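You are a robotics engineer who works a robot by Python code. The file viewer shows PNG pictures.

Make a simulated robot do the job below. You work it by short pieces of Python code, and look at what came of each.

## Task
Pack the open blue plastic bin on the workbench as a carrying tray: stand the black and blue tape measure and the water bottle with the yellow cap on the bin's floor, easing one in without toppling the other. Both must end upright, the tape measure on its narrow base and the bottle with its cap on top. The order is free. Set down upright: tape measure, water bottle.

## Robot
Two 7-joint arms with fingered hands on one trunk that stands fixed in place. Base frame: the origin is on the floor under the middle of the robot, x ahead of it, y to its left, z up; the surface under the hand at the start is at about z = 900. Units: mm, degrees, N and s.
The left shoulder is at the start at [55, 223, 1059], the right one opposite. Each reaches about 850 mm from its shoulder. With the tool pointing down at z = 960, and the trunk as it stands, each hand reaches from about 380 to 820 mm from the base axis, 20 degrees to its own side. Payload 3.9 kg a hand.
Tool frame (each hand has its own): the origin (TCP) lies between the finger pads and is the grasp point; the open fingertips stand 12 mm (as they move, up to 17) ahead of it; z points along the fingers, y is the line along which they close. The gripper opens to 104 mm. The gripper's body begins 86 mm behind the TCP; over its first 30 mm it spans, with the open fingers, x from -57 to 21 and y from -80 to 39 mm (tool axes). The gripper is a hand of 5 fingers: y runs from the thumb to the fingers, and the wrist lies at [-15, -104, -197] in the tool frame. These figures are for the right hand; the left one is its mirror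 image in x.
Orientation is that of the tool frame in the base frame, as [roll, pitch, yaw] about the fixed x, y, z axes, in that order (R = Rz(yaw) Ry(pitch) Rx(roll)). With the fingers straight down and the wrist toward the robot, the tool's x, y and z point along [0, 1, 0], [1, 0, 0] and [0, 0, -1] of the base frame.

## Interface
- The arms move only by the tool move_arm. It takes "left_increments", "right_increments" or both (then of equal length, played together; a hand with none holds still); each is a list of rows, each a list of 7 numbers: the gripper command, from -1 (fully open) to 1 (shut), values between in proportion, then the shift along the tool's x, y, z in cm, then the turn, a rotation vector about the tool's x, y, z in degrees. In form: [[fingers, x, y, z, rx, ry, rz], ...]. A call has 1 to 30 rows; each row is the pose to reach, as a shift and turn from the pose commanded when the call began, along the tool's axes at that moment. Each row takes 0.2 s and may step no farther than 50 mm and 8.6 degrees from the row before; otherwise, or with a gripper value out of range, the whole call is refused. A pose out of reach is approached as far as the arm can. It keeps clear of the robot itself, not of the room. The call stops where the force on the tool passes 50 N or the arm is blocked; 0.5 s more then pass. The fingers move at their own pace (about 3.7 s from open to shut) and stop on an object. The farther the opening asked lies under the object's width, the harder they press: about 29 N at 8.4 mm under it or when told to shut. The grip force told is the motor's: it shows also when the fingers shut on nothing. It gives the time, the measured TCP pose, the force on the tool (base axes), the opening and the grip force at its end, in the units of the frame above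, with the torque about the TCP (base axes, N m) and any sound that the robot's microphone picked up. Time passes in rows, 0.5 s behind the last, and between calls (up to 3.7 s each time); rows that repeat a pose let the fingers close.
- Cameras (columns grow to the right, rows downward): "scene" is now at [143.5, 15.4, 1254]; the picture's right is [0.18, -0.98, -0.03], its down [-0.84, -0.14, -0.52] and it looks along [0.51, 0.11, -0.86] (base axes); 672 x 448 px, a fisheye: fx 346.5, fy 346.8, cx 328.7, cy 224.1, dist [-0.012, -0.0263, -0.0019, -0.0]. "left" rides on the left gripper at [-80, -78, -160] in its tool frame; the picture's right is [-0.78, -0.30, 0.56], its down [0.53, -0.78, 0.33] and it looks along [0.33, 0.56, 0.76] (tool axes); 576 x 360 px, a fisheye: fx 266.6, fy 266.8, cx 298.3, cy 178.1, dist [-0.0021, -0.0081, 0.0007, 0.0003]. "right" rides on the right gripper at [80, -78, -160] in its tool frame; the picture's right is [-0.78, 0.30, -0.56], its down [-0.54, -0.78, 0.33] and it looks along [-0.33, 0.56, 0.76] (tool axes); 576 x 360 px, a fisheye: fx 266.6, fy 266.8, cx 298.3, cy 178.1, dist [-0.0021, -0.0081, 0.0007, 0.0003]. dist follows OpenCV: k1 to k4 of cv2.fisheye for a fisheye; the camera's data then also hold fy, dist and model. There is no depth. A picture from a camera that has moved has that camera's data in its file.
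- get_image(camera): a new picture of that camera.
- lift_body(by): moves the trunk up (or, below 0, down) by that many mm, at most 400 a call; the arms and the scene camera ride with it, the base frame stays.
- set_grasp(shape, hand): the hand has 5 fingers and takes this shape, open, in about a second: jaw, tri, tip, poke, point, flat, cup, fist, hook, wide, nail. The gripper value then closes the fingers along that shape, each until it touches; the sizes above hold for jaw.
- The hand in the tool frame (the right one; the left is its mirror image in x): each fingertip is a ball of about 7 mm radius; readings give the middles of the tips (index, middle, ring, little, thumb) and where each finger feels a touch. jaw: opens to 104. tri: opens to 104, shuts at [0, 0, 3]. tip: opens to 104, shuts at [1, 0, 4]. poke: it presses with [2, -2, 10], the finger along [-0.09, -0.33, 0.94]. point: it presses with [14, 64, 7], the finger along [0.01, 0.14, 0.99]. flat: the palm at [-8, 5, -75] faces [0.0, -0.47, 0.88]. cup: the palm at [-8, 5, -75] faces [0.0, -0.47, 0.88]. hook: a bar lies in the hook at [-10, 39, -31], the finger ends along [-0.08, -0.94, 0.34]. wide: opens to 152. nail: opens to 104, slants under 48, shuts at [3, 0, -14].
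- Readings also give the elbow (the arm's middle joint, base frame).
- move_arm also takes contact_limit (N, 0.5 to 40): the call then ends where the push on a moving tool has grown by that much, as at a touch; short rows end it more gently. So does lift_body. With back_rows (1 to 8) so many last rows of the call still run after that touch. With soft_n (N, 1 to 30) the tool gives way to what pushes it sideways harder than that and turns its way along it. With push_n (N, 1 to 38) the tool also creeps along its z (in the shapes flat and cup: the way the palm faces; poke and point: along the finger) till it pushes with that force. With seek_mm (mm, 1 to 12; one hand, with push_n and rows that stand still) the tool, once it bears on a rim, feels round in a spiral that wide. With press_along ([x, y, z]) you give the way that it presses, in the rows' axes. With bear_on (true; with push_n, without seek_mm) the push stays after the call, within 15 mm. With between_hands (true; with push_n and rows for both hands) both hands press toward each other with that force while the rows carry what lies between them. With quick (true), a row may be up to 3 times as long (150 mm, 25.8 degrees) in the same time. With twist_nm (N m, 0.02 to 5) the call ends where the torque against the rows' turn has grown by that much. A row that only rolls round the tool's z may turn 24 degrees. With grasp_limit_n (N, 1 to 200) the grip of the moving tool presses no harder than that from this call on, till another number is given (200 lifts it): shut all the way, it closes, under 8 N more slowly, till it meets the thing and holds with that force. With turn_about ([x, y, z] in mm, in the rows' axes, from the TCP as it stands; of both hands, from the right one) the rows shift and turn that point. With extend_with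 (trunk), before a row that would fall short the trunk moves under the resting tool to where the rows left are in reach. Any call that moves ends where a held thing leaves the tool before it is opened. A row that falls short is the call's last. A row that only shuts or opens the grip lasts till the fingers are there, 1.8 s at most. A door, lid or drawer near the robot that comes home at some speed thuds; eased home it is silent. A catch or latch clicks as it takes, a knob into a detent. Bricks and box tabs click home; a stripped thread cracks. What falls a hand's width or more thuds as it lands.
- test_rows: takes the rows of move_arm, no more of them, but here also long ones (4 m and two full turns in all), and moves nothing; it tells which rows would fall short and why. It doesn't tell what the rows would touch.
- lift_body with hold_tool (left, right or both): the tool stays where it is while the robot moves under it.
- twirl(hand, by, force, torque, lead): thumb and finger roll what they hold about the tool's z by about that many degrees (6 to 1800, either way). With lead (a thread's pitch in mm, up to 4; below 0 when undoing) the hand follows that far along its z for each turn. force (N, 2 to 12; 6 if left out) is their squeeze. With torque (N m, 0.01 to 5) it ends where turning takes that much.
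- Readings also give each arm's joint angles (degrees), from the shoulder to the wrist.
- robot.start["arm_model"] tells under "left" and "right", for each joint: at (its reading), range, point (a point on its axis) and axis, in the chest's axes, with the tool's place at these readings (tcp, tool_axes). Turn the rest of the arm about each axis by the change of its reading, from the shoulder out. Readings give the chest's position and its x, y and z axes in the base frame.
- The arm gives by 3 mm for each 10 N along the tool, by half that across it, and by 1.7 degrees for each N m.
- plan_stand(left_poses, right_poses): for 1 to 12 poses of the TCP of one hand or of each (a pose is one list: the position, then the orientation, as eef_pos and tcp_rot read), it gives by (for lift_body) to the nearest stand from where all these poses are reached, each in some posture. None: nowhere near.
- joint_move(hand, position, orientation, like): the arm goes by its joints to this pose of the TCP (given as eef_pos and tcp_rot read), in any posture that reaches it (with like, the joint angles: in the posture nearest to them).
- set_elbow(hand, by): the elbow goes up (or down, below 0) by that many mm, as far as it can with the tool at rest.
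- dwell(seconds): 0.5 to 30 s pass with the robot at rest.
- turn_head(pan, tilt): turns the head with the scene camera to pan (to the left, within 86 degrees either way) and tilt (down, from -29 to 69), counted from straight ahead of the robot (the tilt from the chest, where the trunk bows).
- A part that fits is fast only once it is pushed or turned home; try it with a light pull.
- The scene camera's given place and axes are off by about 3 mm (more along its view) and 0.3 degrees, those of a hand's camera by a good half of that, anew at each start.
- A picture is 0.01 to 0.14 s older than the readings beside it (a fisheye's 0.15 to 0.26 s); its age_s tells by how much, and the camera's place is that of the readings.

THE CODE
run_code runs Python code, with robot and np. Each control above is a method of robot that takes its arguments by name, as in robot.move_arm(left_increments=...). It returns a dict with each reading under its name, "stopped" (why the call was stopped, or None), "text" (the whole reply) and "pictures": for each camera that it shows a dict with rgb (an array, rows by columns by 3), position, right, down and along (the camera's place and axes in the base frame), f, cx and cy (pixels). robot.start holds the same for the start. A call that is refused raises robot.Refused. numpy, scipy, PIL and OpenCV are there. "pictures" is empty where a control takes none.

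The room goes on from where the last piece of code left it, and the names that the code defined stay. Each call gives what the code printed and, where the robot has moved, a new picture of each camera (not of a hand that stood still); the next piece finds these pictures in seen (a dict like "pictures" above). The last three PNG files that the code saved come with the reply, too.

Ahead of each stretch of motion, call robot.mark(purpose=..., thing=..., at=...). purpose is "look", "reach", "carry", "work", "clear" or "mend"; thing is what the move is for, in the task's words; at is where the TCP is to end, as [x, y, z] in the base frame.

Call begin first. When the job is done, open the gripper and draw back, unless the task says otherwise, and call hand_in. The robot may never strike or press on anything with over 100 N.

Request:
begin()

```text
The code runs in /workdir/runs/start0.
time: 0.0
left_eef_pos: [355.9, 327.4, 1204.8]
left_tcp_rot: [-179.9, 0.1, 90.2]
left_ft_force: [0.4, 0.5, -0.7]
left_wrist_torque: [-0.01, 0.04, 0.01]
left_width: 103.8
left_grasp_force: 0.0
left_shape: jaw
left_fingertips: [[-5.6, 58.2, 3.2], [10.6, 58.5, 4.2], [28.7, 60.4, 0.0], [42.9, 56.6, -18.7], [0.2, -59.3, 2.7]]
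left_joint angles: [19.6, 123.7, 36.1, 105.5, 120.1, -86.8, 32.7]
left_elbow: [37.4, 487.3, 1249.9]
right_eef_pos: [548.5, -71.2, 1168.6]
right_tcp_rot: [-179.9, 0.1, 90.1]
right_ft_force: [0.6, -0.1, 0.3]
right_wrist_torque: [-0.02, 0.01, -0.03]
right_width: 103.9
right_grasp_force: 0.1
right_shape: jaw
right_fingertips: [[6.0, 58.1, 3.5], [-10.4, 58.8, 3.8], [-28.0, 58.7, -0.4], [-42.5, 56.9, -19.1], [-0.6, -59.0, 1.9]]
right_joint angles: [122.2, 18.9, -65.2, 78.1, -107.5, 106.5, -126.2]
right_elbow: [343.9, -313.3, 1192.0]
trunk travel left (down, up): [-182.0, 209.0]
chest position: [15.4, 2.3, 1064.5]
chest axes: [[0.9876, 0.0, -0.157], [-0.0002, 1.0, -0.0012], [0.157, 0.0012, 0.9876]]
head pan, tilt: [10.3, 49.9]
at 0 s; pictures: scene, right, left
```

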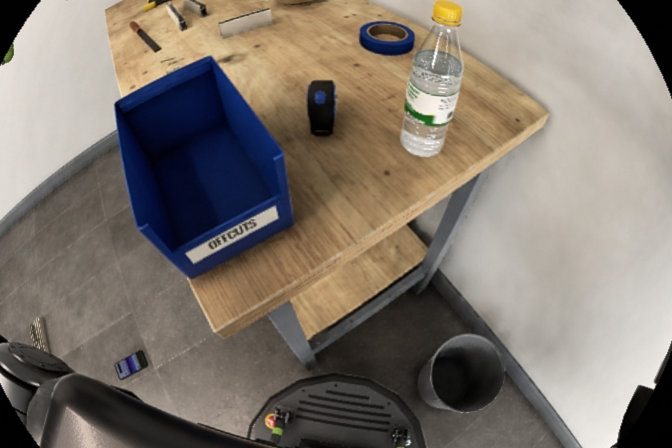

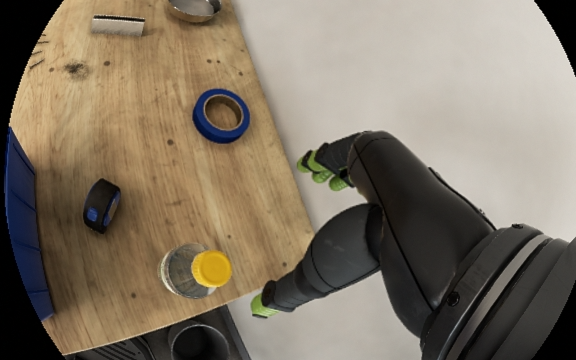

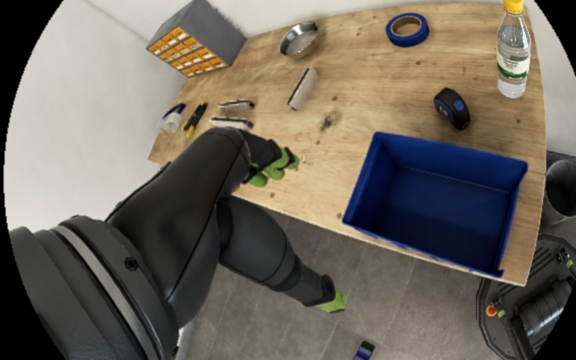

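```python
import cv2
from PIL import Image
s=robot.start
print(s.keys())
for k,p in s['pictures'].items():
    print(k,{a:b for a,b in p.items() if a!='rgb'})
    Image.fromarray(p['rgb']).resize((p['rgb'].shape[1]*2,p['rgb'].shape[0]*2),Image.LANCZOS).save(f'{k}0.png')
print(s['arm_model'])
print([m for m in dir(robot) if not m.startswith('_')])
```

```text
dict_keys(['stopped', 'text', 'time', 'left_eef_pos', 'left_tcp_rot', 'left_ft_force', 'left_wrist_torque', 'left_width', 'left_grasp_force', 'left_shape', 'left_fingertips', 'left_joint angles', 'left_elbow', 'right_eef_pos', 'right_tcp_rot', 'right_ft_force', 'right_wrist_torque', 'right_width', 'right_grasp_force', 'right_shape', 'right_fingertips', 'right_joint angles', 'right_elbow', 'trunk travel left (down, up)', 'chest position', 'chest axes', 'head pan, tilt', 'pictures', 'arm_model'])
scene {'position': array([ 143.5,   15.4, 1254. ]), 'right': array([ 0.1773, -0.9838, -0.0269]), 'down': array([-0.8447, -0.1381, -0.5171]), 'along': array([ 0.505 ,  0.1144, -0.8555]), 'f': 346.5, 'cx': 328.7, 'cy': 224.1, 'fy': 346.8, 'dist': array([-0.012 , -0.0263, -0.0019, -0.    ]), 'model': 'fisheye', 'age_s': 0.209}
right {'position': array([ 470.9,    9.4, 1330.1]), 'right': array([ 0.2975, -0.7761,  0.5561]), 'down': array([-0.7771, -0.5351, -0.3312]), 'along': array([ 0.5546, -0.3336, -0.7623]), 'f': 266.6, 'cx': 298.3, 'cy': 178.1, 'fy': 266.8, 'dist': array([-0.0021, -0.0081,  0.0007,  0.0003]), 'model': 'fisheye', 'age_s': 0.22}
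left {'position': array([ 278.2,  246. , 1364.1]), 'right': array([-0.2945, -0.7784, -0.5545]), 'down': array([-0.7785,  0.5319, -0.3332]), 'along': array([ 0.5543,  0.3335, -0.7626]), 'f': 266.6, 'cx': 298.3, 'cy': 178.1, 'fy': 266.8, 'dist': array([-0.0021, -0.0081,  0.0007,  0.0003]), 'model': 'fisheye', 'age_s': 0.217}
{'left': {'at': [19.58, 123.71, 36.15, 105.54, 120.05, -86.82, 32.7], 'range': [[-66.0, 170.0], [-23.0, 147.0], [-147.0, 147.0], [2.0, 144.0], [-164.0, 164.0], [-115.0, 115.0], [-172.0, 172.0]], 'point': [[38.8, 152.2, 0.7], [38.7, 221.7, 0.8], [20.4, 303.4, 52.2], [-10.5, 487.5, 187.0], [49.5, 449.6, 255.8], [177.7, 338.8, 372.2], [217.3, 338.9, 334.0]], 'axis': [[0.0002, -1.0, -0.0012], [0.9418, -0.0002, 0.3361], [0.1867, -0.8312, -0.5237], [0.7813, 0.4488, -0.4338], [-0.6239, 0.5388, -0.5661], [-0.3736, -0.8419, -0.3894], [-0.7199, -0.0015, 0.694]], 'slides': [False, False, False, False, False, False, False], 'tcp': [311.9, 324.1, 193.8], 'tool_axes': [[-0.0016, 1.0, 0.0006], [0.9876, 0.0015, 0.1573], [0.1573, 0.0008, -0.9876]]}, 'right': {'at': [122.22, 18.92, -65.16, 78.15, -107.52, 106.54, -126.2], 'range': [[-66.0, 170.0], [-23.0, 147.0], [-147.0, 147.0], [2.0, 144.0], [-164.0, 164.0], [-115.0, 115.0], [-172.0, 172.0]], 'point': [[38.8, -154.8, 0.3], [38.8, -224.4, 0.2], [117.4, -256.3, 49.8], [301.3, -313.6, 175.9], [335.1, -248.7, 242.3], [373.7, -89.8, 366.9], [413.3, -89.7, 328.7]], 'axis': [[0.0002, -1.0, -0.0012], [0.5341, 0.0011, -0.8454], [0.7998, -0.3248, 0.5048], [-0.5998, -0.3984, 0.694], [0.188, 0.7728, 0.6061], [-0.5611, 0.591, -0.5795], [0.7192, 0.0016, -0.6948]], 'slides': [False, False, False, False, False, False, False], 'tcp': [507.7, -74.4, 188.4], 'tool_axes': [[-0.0008, 1.0, 0.0014], [0.9877, 0.0006, 0.1562], [0.1562, 0.0016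, -0.9877]]}}
['Refused', 'start']
at 0 s; pictures: scene0.png, right0.png, left0.png
```

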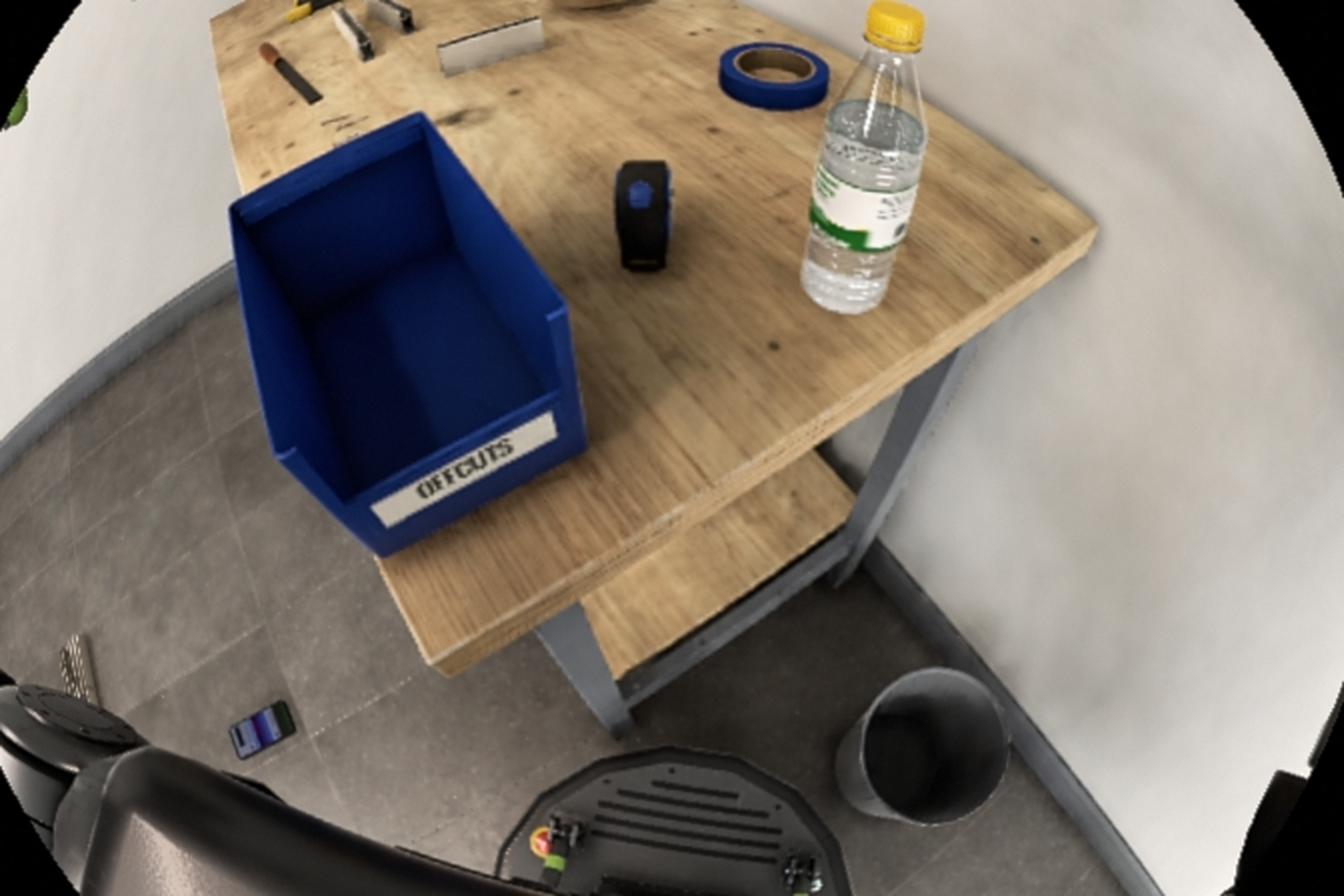

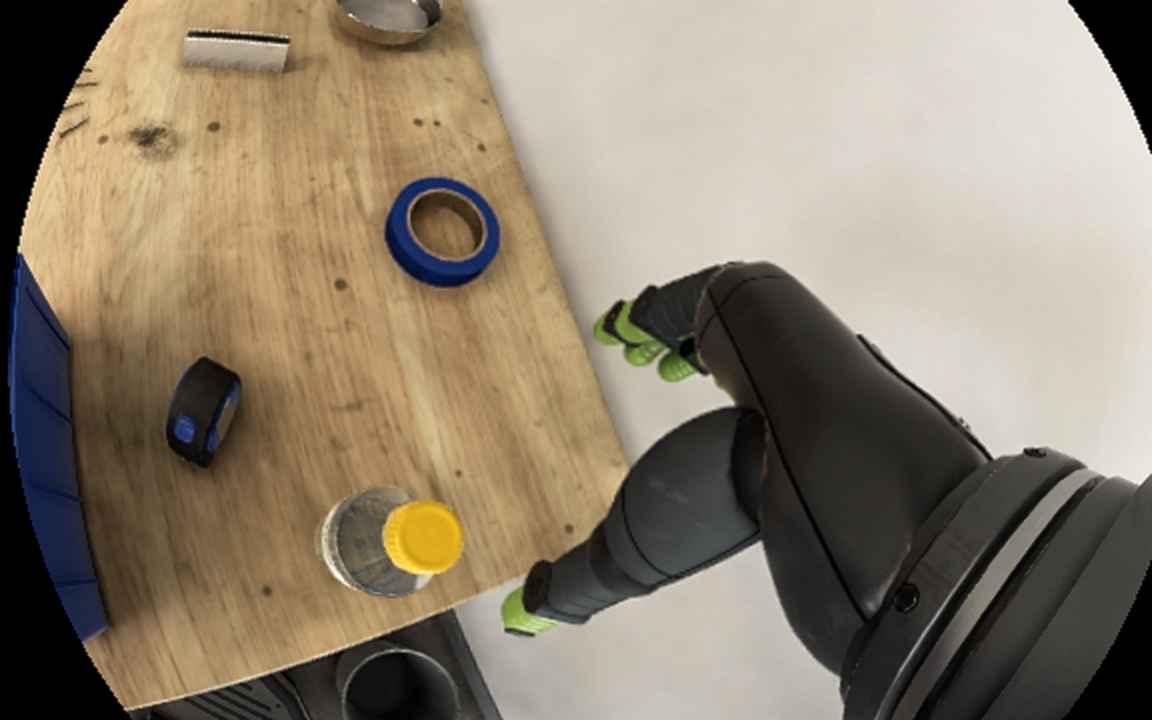

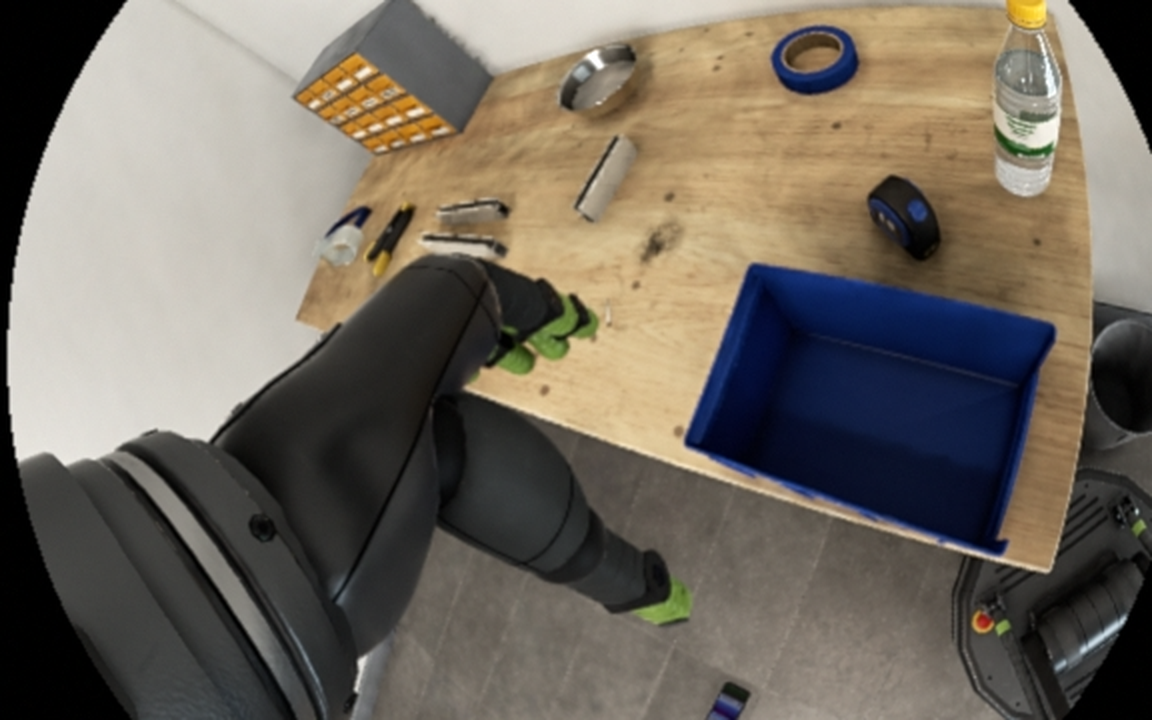

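```python
from scipy.spatial.transform import Rotation as Rot
from PIL import ImageDraw
def ray(p,u,v):
    x=(u-p['cx'])/p['f']; y=(v-p['cy'])/p['fy']
    td=np.hypot(x,y); k=p['dist']; t=td
    for _ in range(30):
        f=t*(1+k[0]*t**2+k[1]*t**4+k[2]*t**6+k[3]*t**8)-td
        df=1+3*k[0]*t**2+5*k[1]*t**4+7*k[2]*t**6+9*k[3]*t**8
        t-=f/df
    s_=np.sin(t)/max(td,1e-9)
    d=x*s_*np.array(p['right'])+y*s_*np.array(p['down'])+np.cos(t)*np.array(p['along'])
    return np.array(p['position'],float),d/np.linalg.norm(d)
def proj(p,P):
    P=np.atleast_2d(np.array(P,float))-p['position']
    x=P@p['right'];y=P@p['down'];z=P@p['along']
    r=np.hypot(x,y);t=np.arctan2(r,z);k=p['dist']
    td=t*(1+k[0]*t**2+k[1]*t**4+k[2]*t**6+k[3]*t**8)
    return np.stack([p['cx']+p['f']*td*x/np.maximum(r,1e-9),p['cy']+p['fy']*td*y/np.maximum(r,1e-9)],1)
def onz(p,u,v,z):
    o,d=ray(p,u,v); return o+d*(z-o[2])/d[2]
def tri(obs):
    A=np.zeros((3,3));b=np.zeros(3);rs=[]
    for p,u,v in obs:
        o,d=ray(p,u,v);M=np.eye(3)-np.outer(d,d);A+=M;b+=M@o;rs.append((o,M))
    X=np.linalg.solve(A,b)
    return X.round(1),[round(float(np.linalg.norm(M@(X-o))),1) for o,M in rs]
def crop(p,x0,y0,x1,y1,sc,name,gamma=1.0,pts=None,lines=None,grid=10):
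    rgb=p['rgb'].astype(float)
    rgb=(255*(rgb/255)**gamma).clip(0,255).astype(np.uint8)
    im=Image.fromarray(rgb).crop((x0,y0,x1,y1)).resize(((x1-x0)*sc,(y1-y0)*sc),Image.BICUBIC)
    d=ImageDraw.Draw(im)
    T=lambda u,v:((u-x0+.5)*sc,(v-y0+.5)*sc)
    if grid:
        for x in range((x0//grid+1)*grid,x1,grid):
            a=T(x,y0)[0]; d.line([(a,0),(a,8)],fill='red'); d.text((a-8,9),str(x),fill='red')
        for y in range((y0//grid+1)*grid,y1,grid):
            a=T(x0,y)[1]; d.line([(0,a),(8,a)],fill='red'); d.text((10,a-5),str(y),fill='red')
        for x in range((x0//grid+1)*grid,x1,grid):
            for y in range((y0//grid+1)*grid,y1,grid):
                a,b=T(x,y); d.rectangle([a-.5,b-.5,a+.5,b+.5],fill='red')
    if pts is not None:
        for u,v in proj(p,pts):
            a,b=T(u,v); d.ellipse([a-3,b-3,a+3,b+3],outline='lime')
    if lines is not None:
        for L in lines:
            d.line([T(u,v) for u,v in proj(p,L)],fill='lime')
    if name: im.save(name)
    return im
def avgpic(cam,n=6):
    ps=[]
    for i in range(n):
        r=robot.get_image(camera=cam); ps.append(r['pictures'][cam])
    q=dict(ps[-1]); q['rgb']=np.mean([a['rgb'].astype(float) for a in ps],0).round().astype(np.uint8); return q,r
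S0,r=avgpic('scene');R0,r=avgpic('right');L0,r=avgpic('left')
print(r['text'])
print(S0['position'],R0['position'],L0['position'])
crop(S0,100,40,310,290,4,'a.png',.6,grid=20)
crop(L0,330,110,560,300,5,'b.png',.6,grid=20)
crop(R0,0,110,250,360,4,'c.png',.6,grid=20)
```

```text
taken
[ 143.5   15.4 1254. ] [ 470.9    9.4 1330.1] [ 278.2  246.  1364.1]
at 0 s; pictures: a.png, b.png, c.png
```

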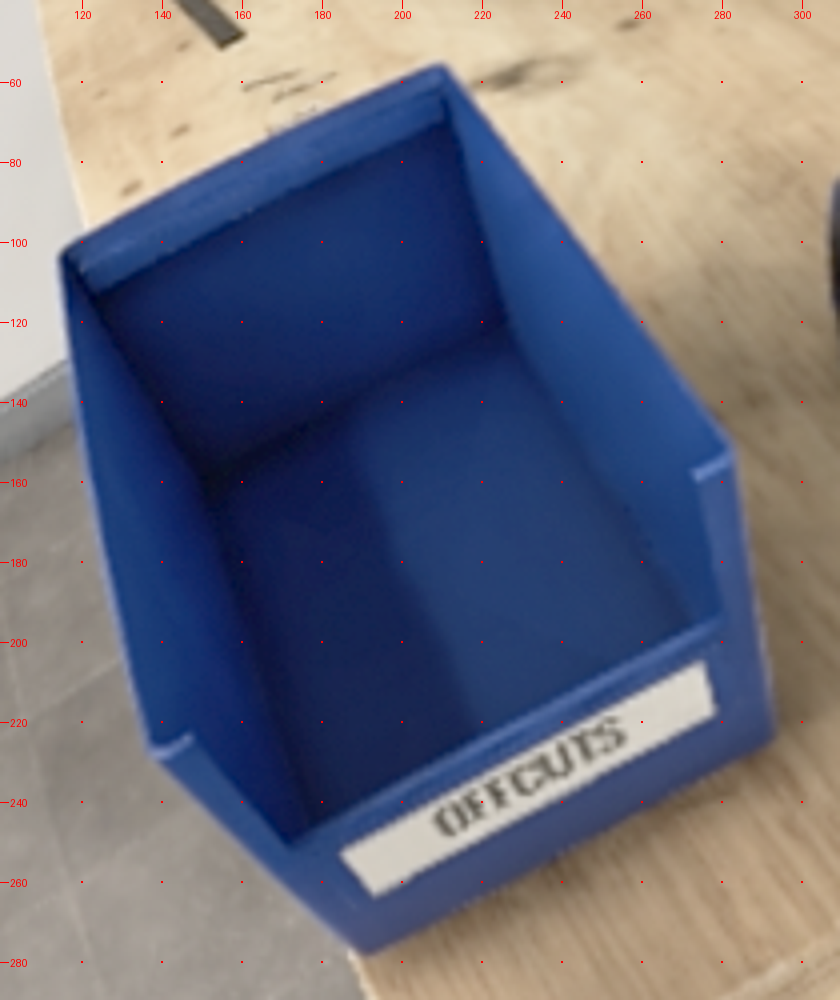

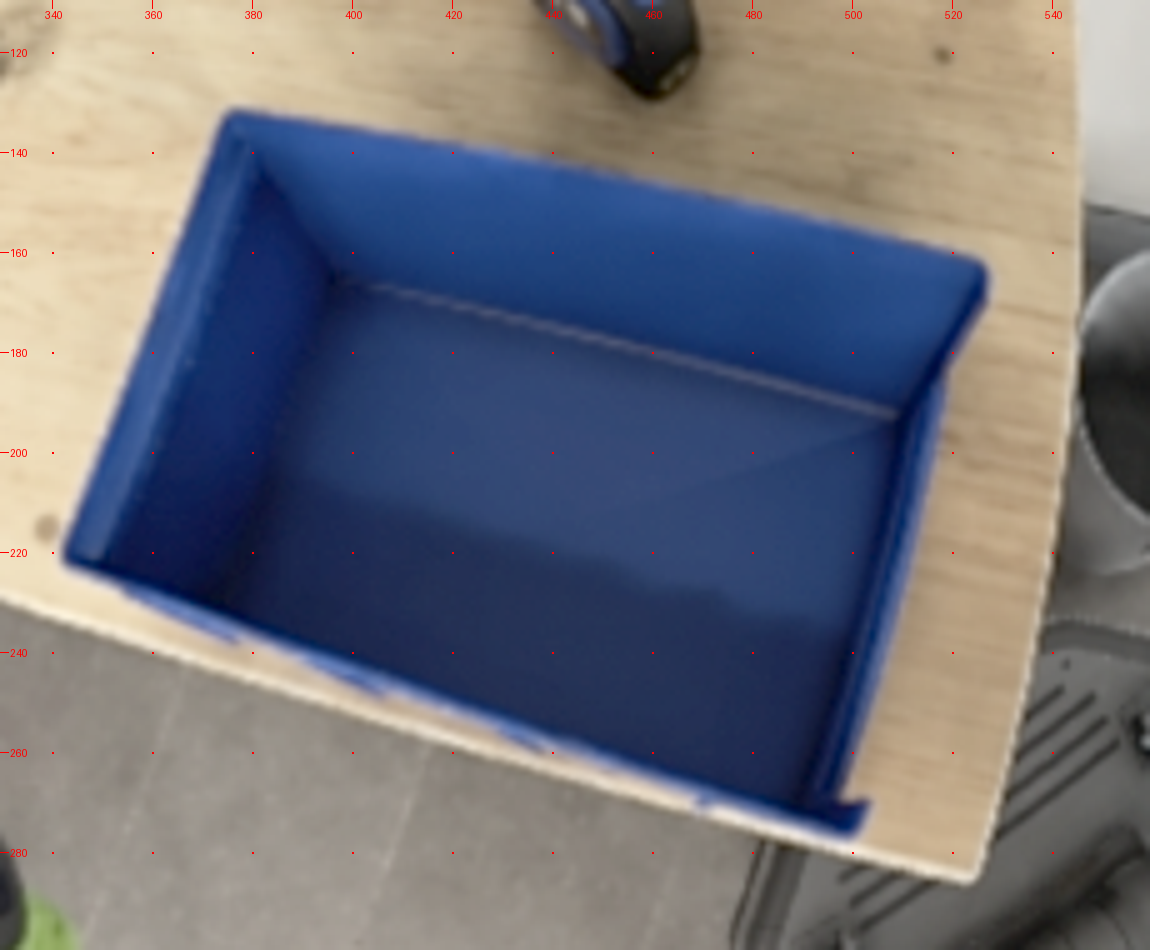

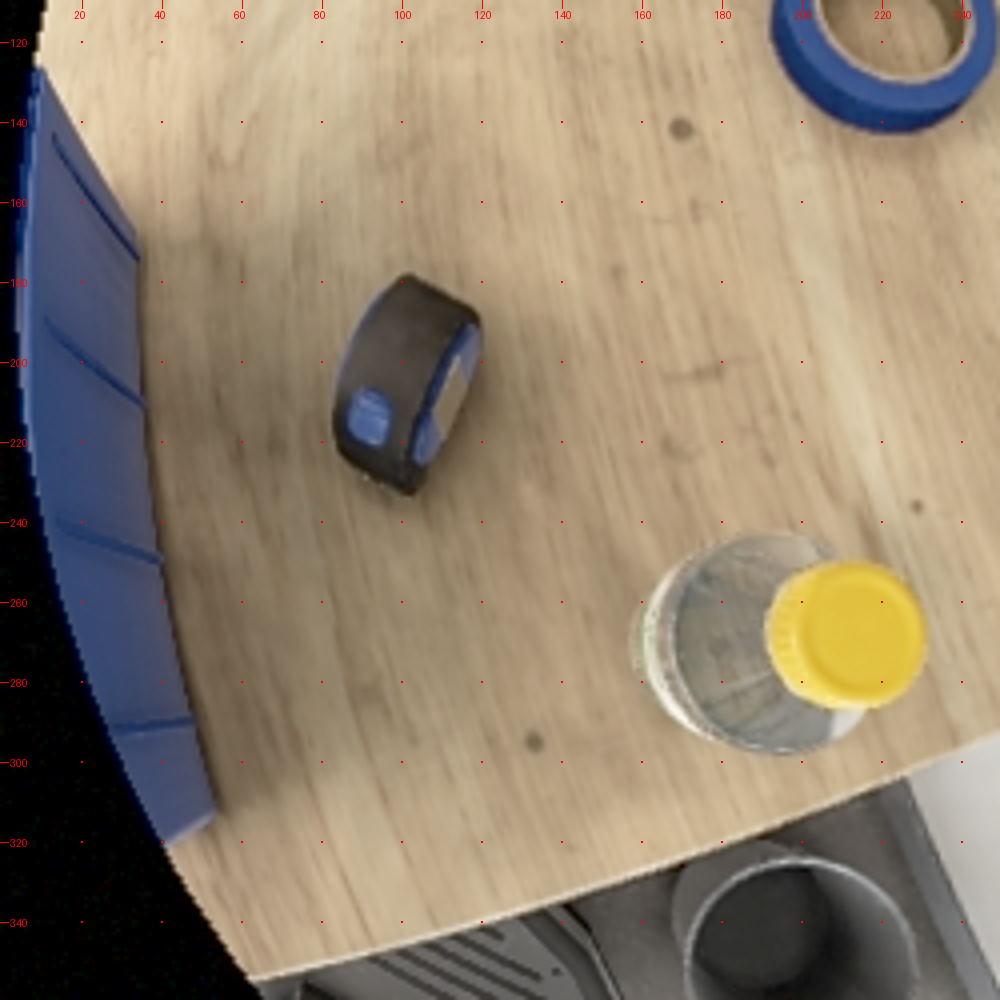

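```python
print('knot1',tri([(S0,386.5,172.7),(R0,133,295),(L0,518,120.5)]))
print('knot2',tri([(S0,356,64.5),(R0,170,141.8),(L0,417.7,62.5)]))
print('knot3',tri([(S0,257,46),(R0,106.5,63),(L0,334,98.5)]))
print('bench corner',tri([(S0,214.5,331),(L0,524.5,286)]))
print('top far right',tri([(S0,210,55.5),(L0,375,131.5)]))
print('top far left',tri([(S0,114.5,103),(L0,342,222)]))
print('top near right',tri([(S0,283.5,153),(L0,527,162)]))
print('top near left',tri([(S0,137,229),(L0,501,277)]))
print('floor far right',tri([(S0,227,121),(L0,396,165)]))
print('bottom near right',tri([(S0,293,225),(R0,53,313)]))
for u,v in[(293,225),(191,279)]: print(onz(S0,u,v,900))
for u,v in[(53,313),(34,171)]: print(onz(R0,u,v,900))
print('cap',tri([(S0,448,6.5),(R0,214,268)]))
crop(S0,290,0,480,170,6,'a.png',.7)
crop(L0,420,0,550,140,7,'b.png',.7)
crop(R0,70,165,135,245,12,'c.png',.6)
```

```text
knot1 (array([438.5,   1.4, 907.3]), [1.0, 0.9, 1.2])
knot2 (array([685.8,  73.2, 909.2]), [0.8, 0.9, 0.4])
knot3 (array([744.6, 283.7, 907.7]), [1.6, 1.5, 0.8])
bench corner (array([199.6, 157.1, 907.5]), [1.4, 1.4])
top far right (array([ 510.7,  248.3, 1030. ]), [1.4, 1.4])
top far left (array([ 414.4,  354.3, 1029.4]), [1.6, 1.6])
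top near right (array([ 343.1,   97.3, 1030.3]), [1.5, 1.5])
top near left (array([ 245.6,  203.5, 1032.6]), [2.8, 2.8])
floor far right (array([505.5, 249.7, 910. ]), [0.8, 0.8])
bottom near right (array([341.7, 103.4, 904.5]), [0.3, 0.3])
[344.30512619 104.83632572 900.        ]
[252.40728237 208.88312805 900.        ]
[340.36565193 104.16835935 900.        ]
[503.63458032 248.83849678 900.        ]
cap (array([ 504.6,  -42.5, 1118.5]), [0.1, 0.1])
at 0 s; pictures: a.png, b.png, c.png
```

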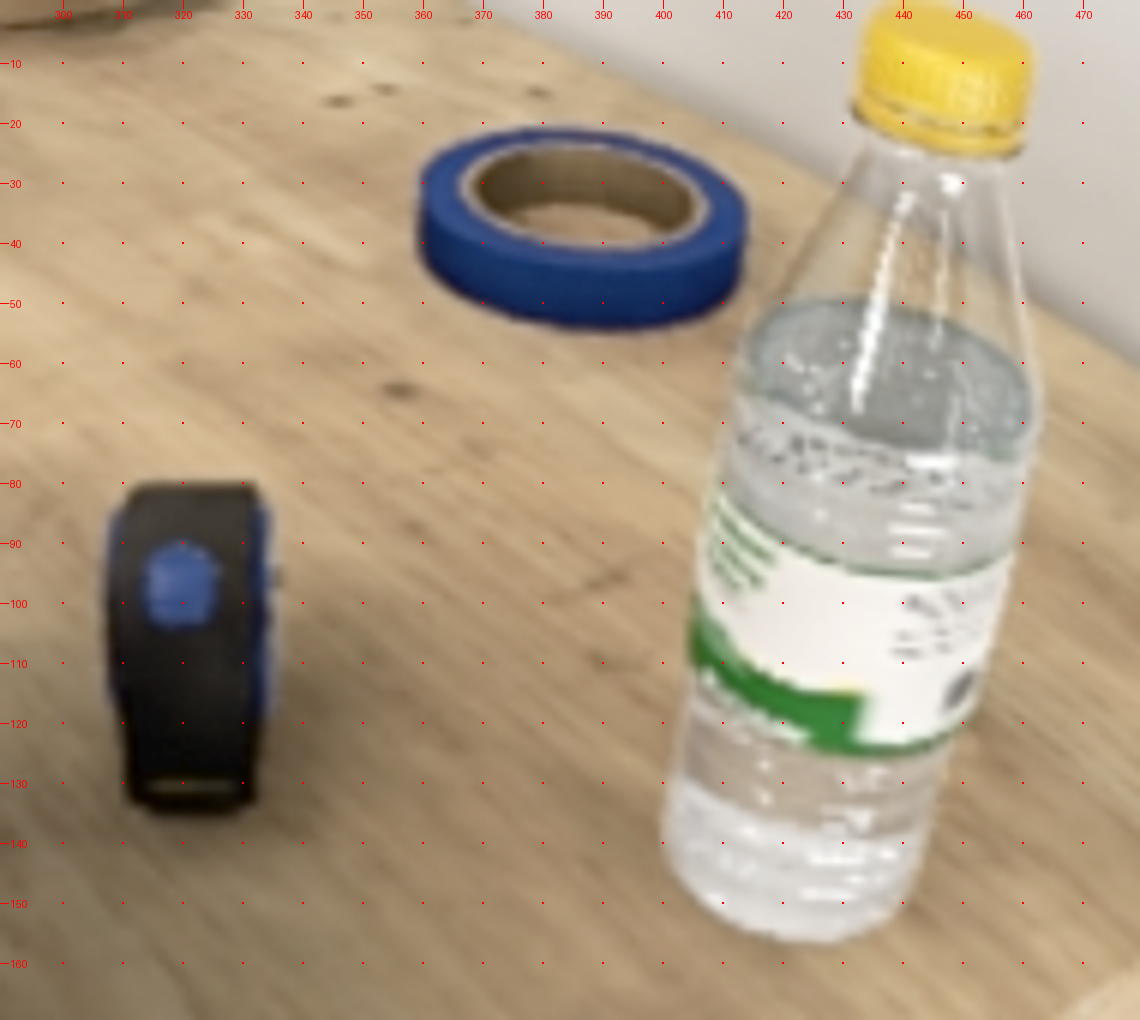

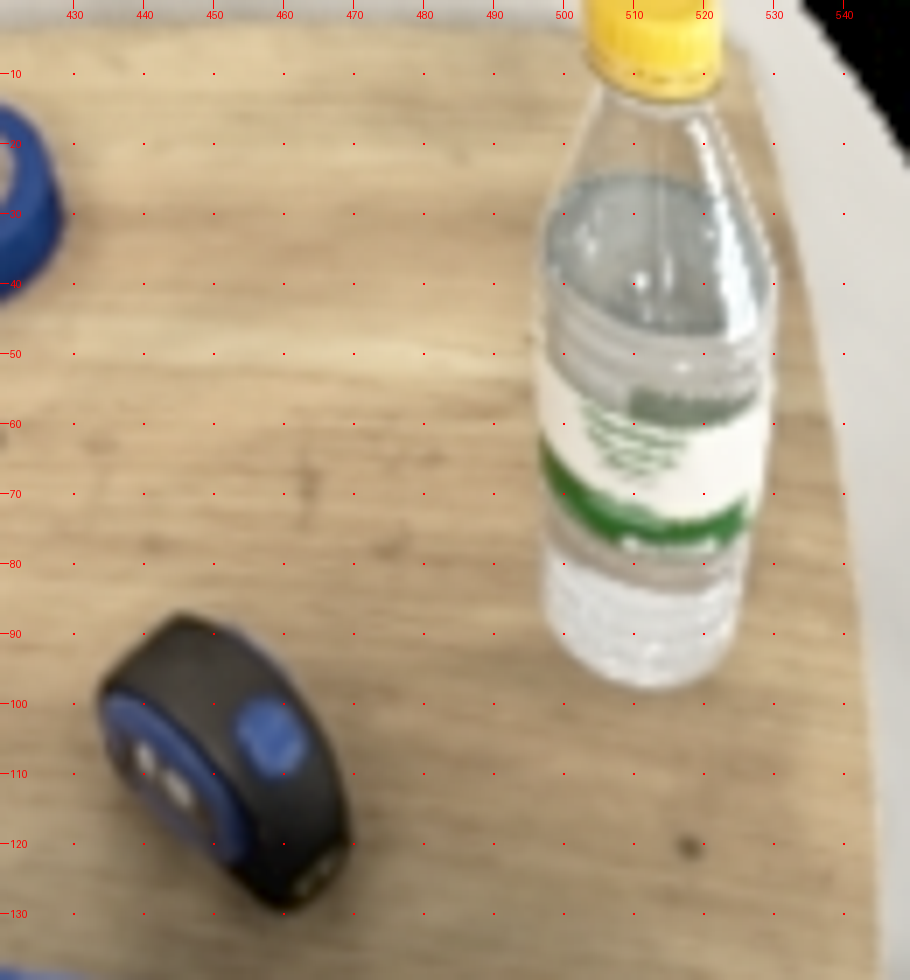

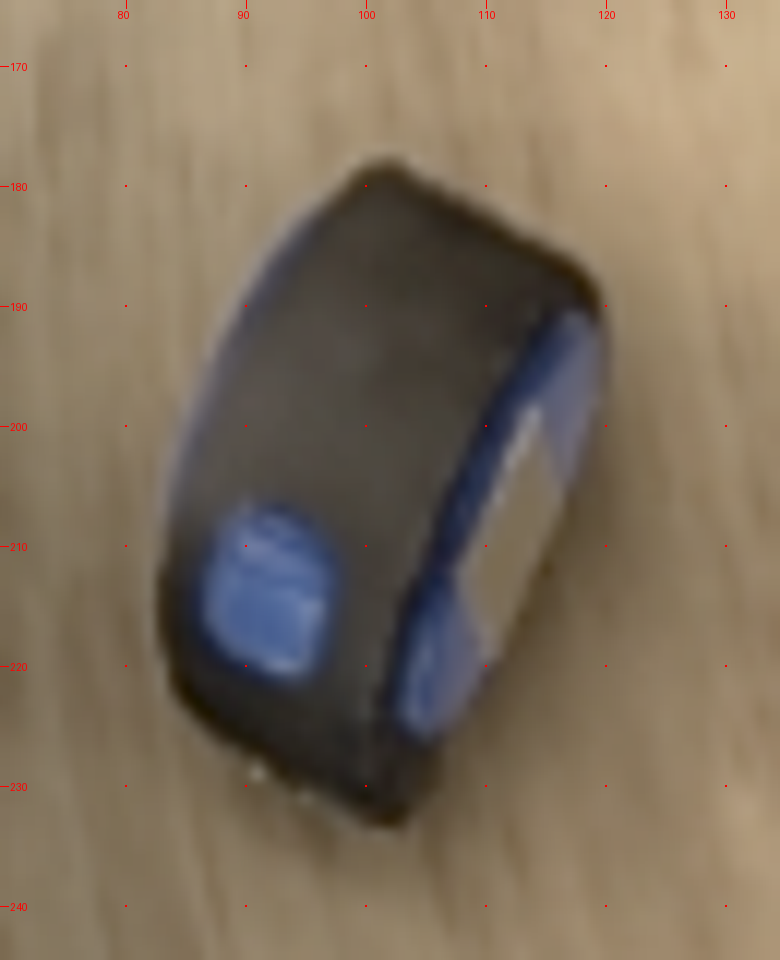

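```python
print('button',tri([(S0,319.6,97),(R0,92,214),(L0,458,105)]))
print('hook',tri([(S0,321.5,130.5),(L0,464.3,124.7)]))
for z in (935,945,955):
    a=onz(R0,101.5,177.5,z);b=onz(R0,119,187.5,z);c=onz(R0,84,223.5,z);d=onz(R0,102,233.5,z)
    print(z,a.round(),b.round(),c.round(),d.round(),((a+b+c+d)/4).round(1),np.degrees(np.arctan2(*(a-b)[1::-1])),np.degrees(np.arctan2(*(c-d)[1::-1])),np.degrees(np.arctan2(*(a+b-c-d)[1::-1])))
print('front bottom',onz(S0,310.5,134.5,906),onz(S0,332.5,134.5,906))
print('front bottom L',onz(L0,460,130,906),onz(L0,469.5,121,906))
C=np.array([378.5,225.9]);ang=np.radians(42);ea=np.array([np.cos(ang),np.sin(ang)]);eb=np.array([-ea[1],ea[0]])
def B(s_,t,z): return np.r_[C+s_*ea+t*eb,z]
def toB(P): return np.array([(P[:2]-C)@ea,(P[:2]-C)@eb,P[2]]).round(1)
def seg(*P,n=12): return np.vstack([np.linspace(a,b,n) for a,b in zip(P[:-1],P[1:])])
def rect(a,b,z): return seg(B(a,b,z),B(a,-b,z),B(-a,-b,z),B(-a,b,z),B(a,b,z))
def circ(c,r,z): t=np.linspace(0,2*np.pi,40); return np.stack([c[0]+r*np.cos(t),c[1]+r*np.sin(t),z+0*t],1)
def onplane(p,u,v,P0,n):
    o,d=ray(p,u,v); return o+d*((P0-o)@n)/(d@n)
print('notch',[toB(onplane(S0,u,v,B(-112,0,0),np.r_[ea,0])) for u,v in[(172,251),(279,195),(225,222),(225,225),(147.5,223.5),(273,158)]])
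print('far lip',[toB(onz(L0,u,v,1030)) for u,v in[(357.5,178),(363,180),(369,182)]])
print('floor',[toB(onz(S0,u,v,909)) for u,v in[(227,121),(152,159)]],[toB(onz(L0,u,v,909)) for u,v in[(396,165),(509,192.5)]])
def tapem(c,yaw,z0=906,r=34,w=15):
    a=np.array([np.cos(np.radians(yaw)),np.sin(np.radians(yaw)),0]);n=np.array([-a[1],a[0],0]);t=np.linspace(0,2*np.pi,40)[:,None]
    return [np.r_[c[:2],z0+r]+r*np.cos(t)*a+r*np.sin(t)*np.array([0,0,1])+k*w*n for k in(-1,1)]
bc=[504.6,-42.5]
Ls=[rect(113,72,1030),rect(110,69,909),circ(bc,15.5,1118),circ(bc,15.5,1100),circ(bc,31,1040),circ(bc,31,915)]+tapem([525,104],12)
crop(S0,100,0,480,290,3,'a.png',.7,lines=Ls,grid=0)
crop(L0,330,0,560,290,4,'b.png',.7,lines=Ls,grid=0)
crop(R0,0,150,250,330,5,'c.png',.7,lines=Ls,grid=0)
```

```text
button (array([503.8,  99.9, 968.4]), [0.7, 0.3, 0.7])
hook (array([492.4,  97.7, 916.5]), [0.2, 0.2])
935 [559. 127. 935.] [563.  95. 935.] [489. 112. 935.] [492.  81. 935.] [525.9 103.7 935. ] 96.04922456223922 96.69024054861542 11.691595514240817
945 [557. 124. 945.] [561.  93. 945.] [488. 109. 945.] [492.  79. 945.] [524.5 101.3 945. ] 96.04922456223922 96.69024054861545 11.691595514240799
955 [555. 121. 955.] [558.  91. 955.] [488. 107. 955.] [491.  77. 955.] [523.1  98.9 955. ] 96.0492245622392 96.69024054861549 11.691595514240802
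front bottom [492.46610627 114.35886123 906.        ] [497.03320298  83.10423476 906.        ]
front bottom L [493.71959728 107.9137007  906.        ] [497.50292893  80.67812983 906.        ]
notch [array([-112. ,   64. ,  976.3]), array([-112. ,  -57.6,  975. ]), array([-112. ,    3. ,  976.6]), array([-112. ,    4.4,  972.1]), array([-112.,   65., 1029.]), array([-112. ,  -60.2, 1029. ])]
far lip [array([ 115.1,    3.2, 1030. ]), array([ 105.6,    4. , 1030. ]), array([  95.7,    4.6, 1030. ])]
floor [array([111.1, -66.7, 909. ]), array([110.9,  64.6, 909. ])] [array([110.9, -68.4, 909. ]), array([-106.1,  -68.8,  909. ])]
at 0 s; pictures: a.png, b.png, c.png
```

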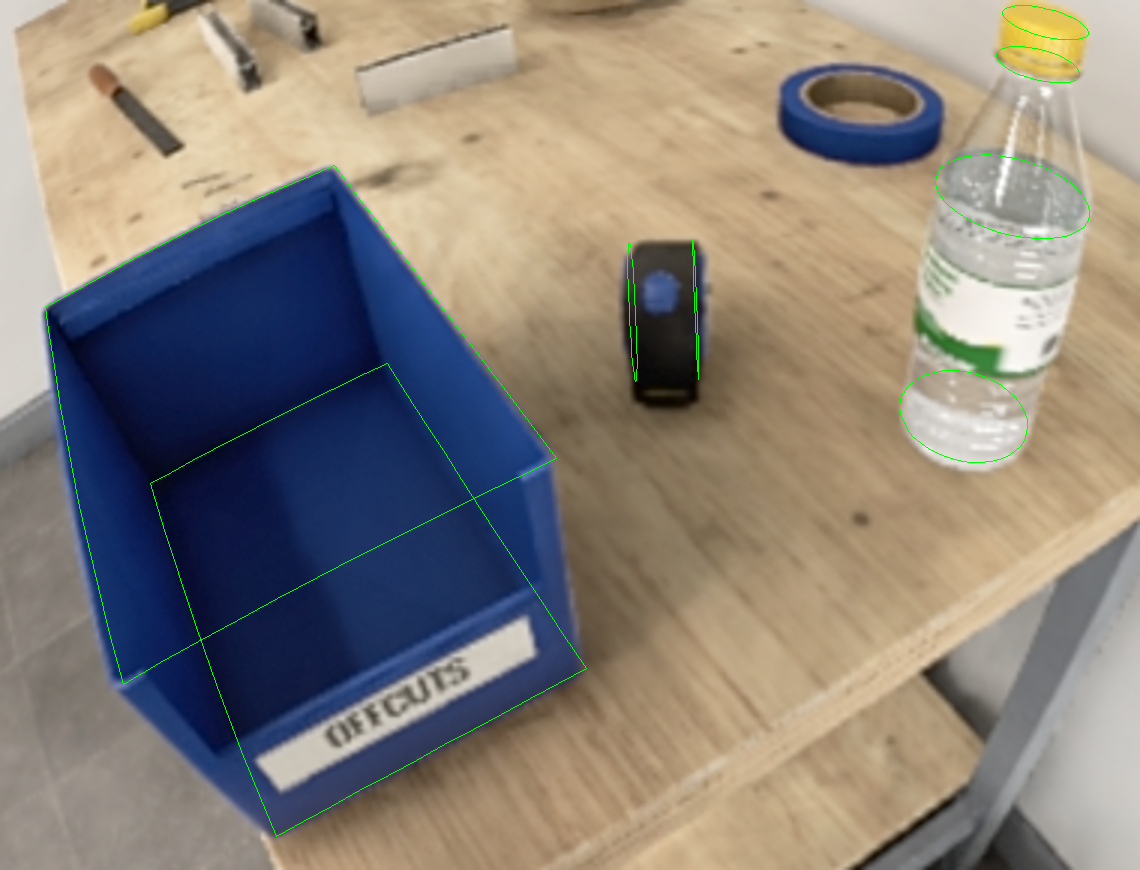

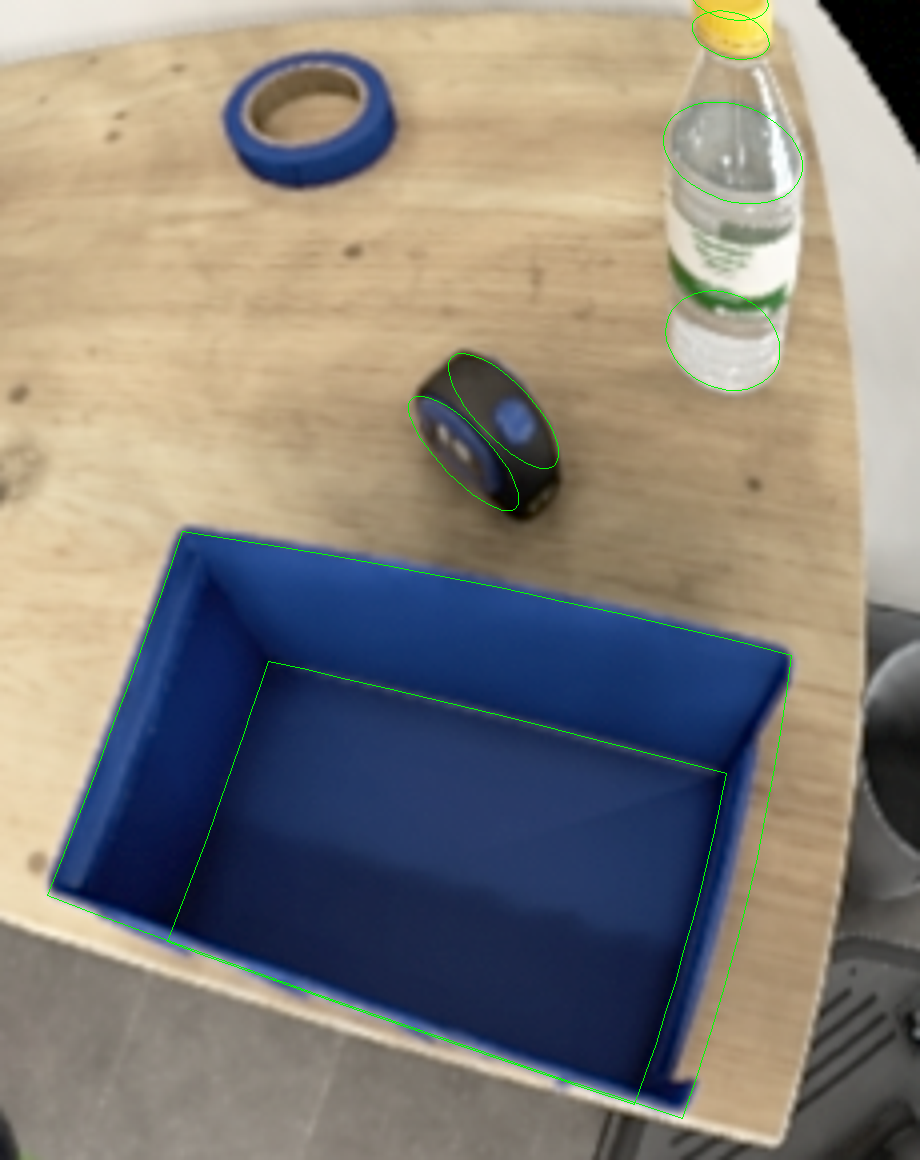

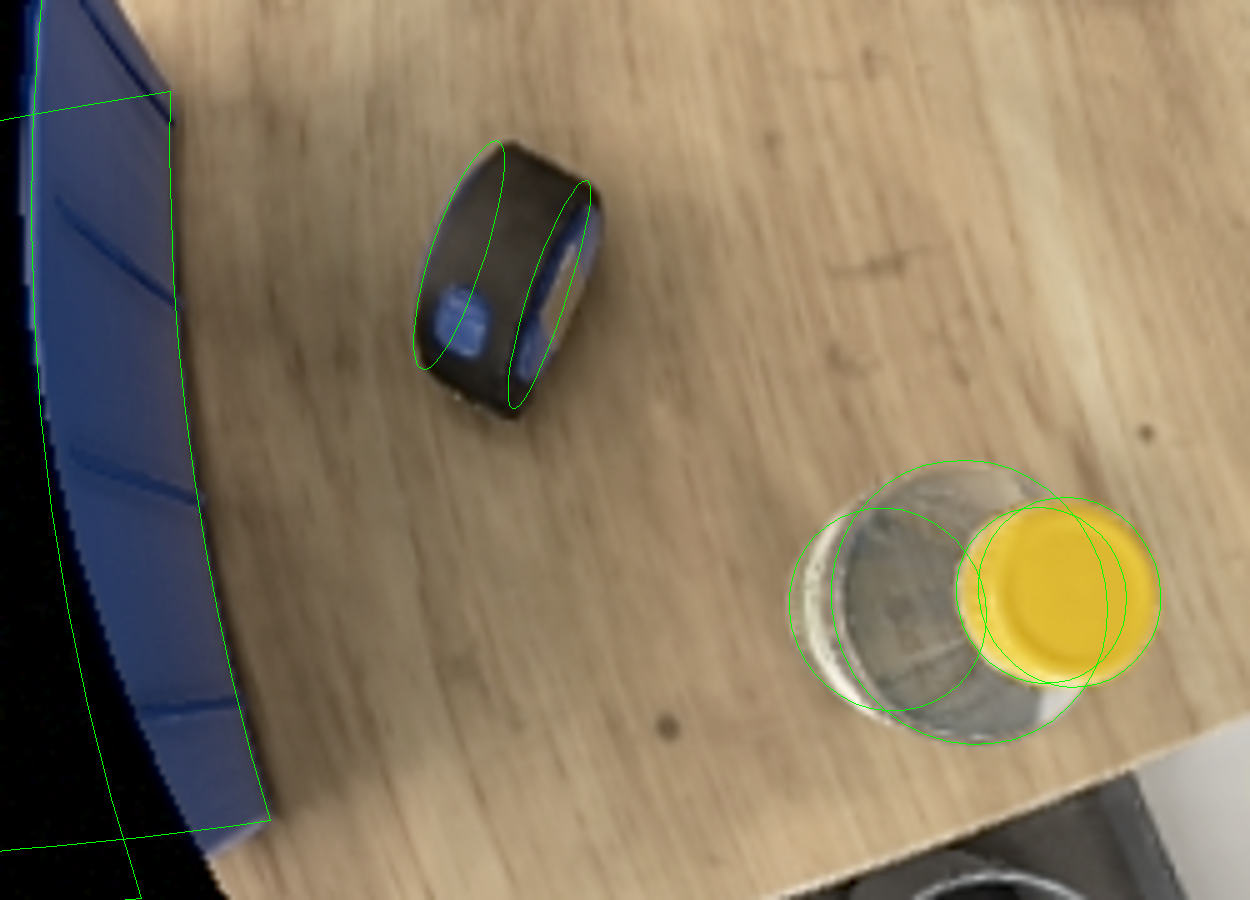

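```python
from scipy.spatial.transform import Slerp
from scipy.optimize import least_squares
def RY(yaw,tilt=0,roll=0):
    # tool y along heading 'yaw', fingers down; tilt>0: fingers lean toward the heading
    return Rot.from_euler('xyz',[180,0,90+yaw],degrees=True)*Rot.from_euler('x',-tilt,degrees=True)*Rot.from_euler('y',roll,degrees=True)
def pose(r,h): return np.array(r[h+'_eef_pos'],float),Rot.from_euler('xyz',r[h+'_tcp_rot'],degrees=True)
cmd={h:pose(s,h) for h in('left','right')}
def rows_for(h,poses,g,base=None):
    p0,R0_=base or cmd[h]; g=np.broadcast_to(g,len(poses))
    return [[float(gi)]+list(map(float,R0_.inv().apply(np.array(p)-p0)/10))+list(map(float,(R0_.inv()*R).as_rotvec(degrees=True))) for (p,R),gi in zip(poses,g)]
def P6(p,R): return list(map(float,p))+list(map(float,R.as_euler('xyz',degrees=True)))
print(RY(0,20).as_matrix().round(2))
bp=B(54,0,0); tp=B(-50,10,0); print(bp,tp)
for tilt in (0,10,20):
    path=[([504.6,-40,1150],RY(0,tilt)),([504.6,-40,1110],RY(0,tilt)),([504.6,-40,1190],RY(0,tilt)),([504.6,-40,1265],RY(0,tilt)),([470,120,1265],RY(25,tilt)),([bp[0],bp[1],1265],RY(50,tilt)),([bp[0],bp[1],1113],RY(50,tilt))]
    lp=[([340,480,1205],RY(10))]*len(path)
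    print(tilt,robot.test_rows(right_increments=rows_for('right',path,0),left_increments=rows_for('left',lp,-1))['text'])
path=[([525,103,1100],RY(98)),([525,103,950],RY(98)),([525,103,1100],RY(98)),([tp[0],tp[1],1100],RY(42)),([tp[0],tp[1],953],RY(42))]
lp=[([340,480,1205],RY(10))]*len(path)
print(robot.test_rows(right_increments=rows_for('right',path,0),left_increments=rows_for('left',lp,-1))['text'])
```

```text
[[ 0.    0.94  0.34]
 [ 1.   -0.   -0.  ]
 [-0.    0.34 -0.94]]
[418.62982058 262.03305274   0.        ] [334.65145266 199.87491794   0.        ]
0 right hand would fall short: row 6, 7 (row 6: the arm would meet the robot's body; short by 82.0 mm and 14.0 degrees; another posture of the arm reaches the last pose; with extend_with the robot looks for a place from which the rows are in reach)
left fingertips at the last pose, as now bent (base frame): [[397.0, 483.0, 1204.0], [396.0, 500.0, 1203.0], [394.0, 516.0, 1207.0], [388.0, 531.0, 1226.0], [281.0, 468.0, 1205.0]]
right fingertips at the last pose, as now bent (base frame): [[451.0, 309.0, 1113.0], [464.0, 299.0, 1112.0], [477.0, 288.0, 1116.0], [488.0, 277.0, 1135.0], [380.0, 216.0, 1114.0]]
10 right hand would fall short: row 6 (row 6: the arm would meet the robot's body; short by 13.0 mm and 2.0 degrees; another posture of the arm reaches the last pose; with extend_with the robot looks for a place from which the rows are in reach)
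left fingertips at the last pose, as now bent (base frame): [[397.0, 483.0, 1204.0], [396.0, 500.0, 1203.0], [394.0, 516.0, 1207.0], [388.0, 531.0, 1226.0], [281.0, 468.0, 1205.0]]
right fingertips at the last pose, as now bent (base frame): [[450.0, 309.0, 1123.0], [464.0, 299.0, 1122.0], [477.0, 287.0, 1126.0], [485.0, 274.0, 1145.0], [381.0, 217.0, 1104.0]]
20 every row is in reach
left fingertips at the last pose, as now bent (base frame): [[397.0, 483.0, 1204.0], [396.0, 500.0, 1203.0], [394.0, 516.0, 1207.0], [388.0, 531.0, 1226.0], [281.0, 468.0, 1205.0]]
right fingertips at the last pose, as now bent (base frame): [[449.0, 307.0, 1133.0], [463.0, 297.0, 1132.0], [475.0, 285.0, 1136.0], [481.0, 269.0, 1153.0], [383.0, 219.0, 1094.0]]
right hand would fall short: row 1, 2, 3, 4 (row 1: joint 7 at its end (1 is at the shoulder); short by 82.0 mm and 43.0 degrees; another posture of the arm reaches the last pose; with extend_with the robot looks for a place from which the rows are in reach)
left fingertips at the last pose, as now bent (base frame): [[397.0, 483.0, 1204.0], [396.0, 500.0, 1203.0], [394.0, 516.0, 1207.0], [388.0, 531.0, 1226.0], [281.0, 468.0, 1205.0]]
right fingertips at the last pose, as now bent (base frame): [[373.0, 242.0, 953.0], [385.0, 230.0, 952.0], [397.0, 218.0, 956.0], [405.0, 205.0, 975.0], [290.0, 160.0, 954.0]]
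at 0 s; pictures: scene
```

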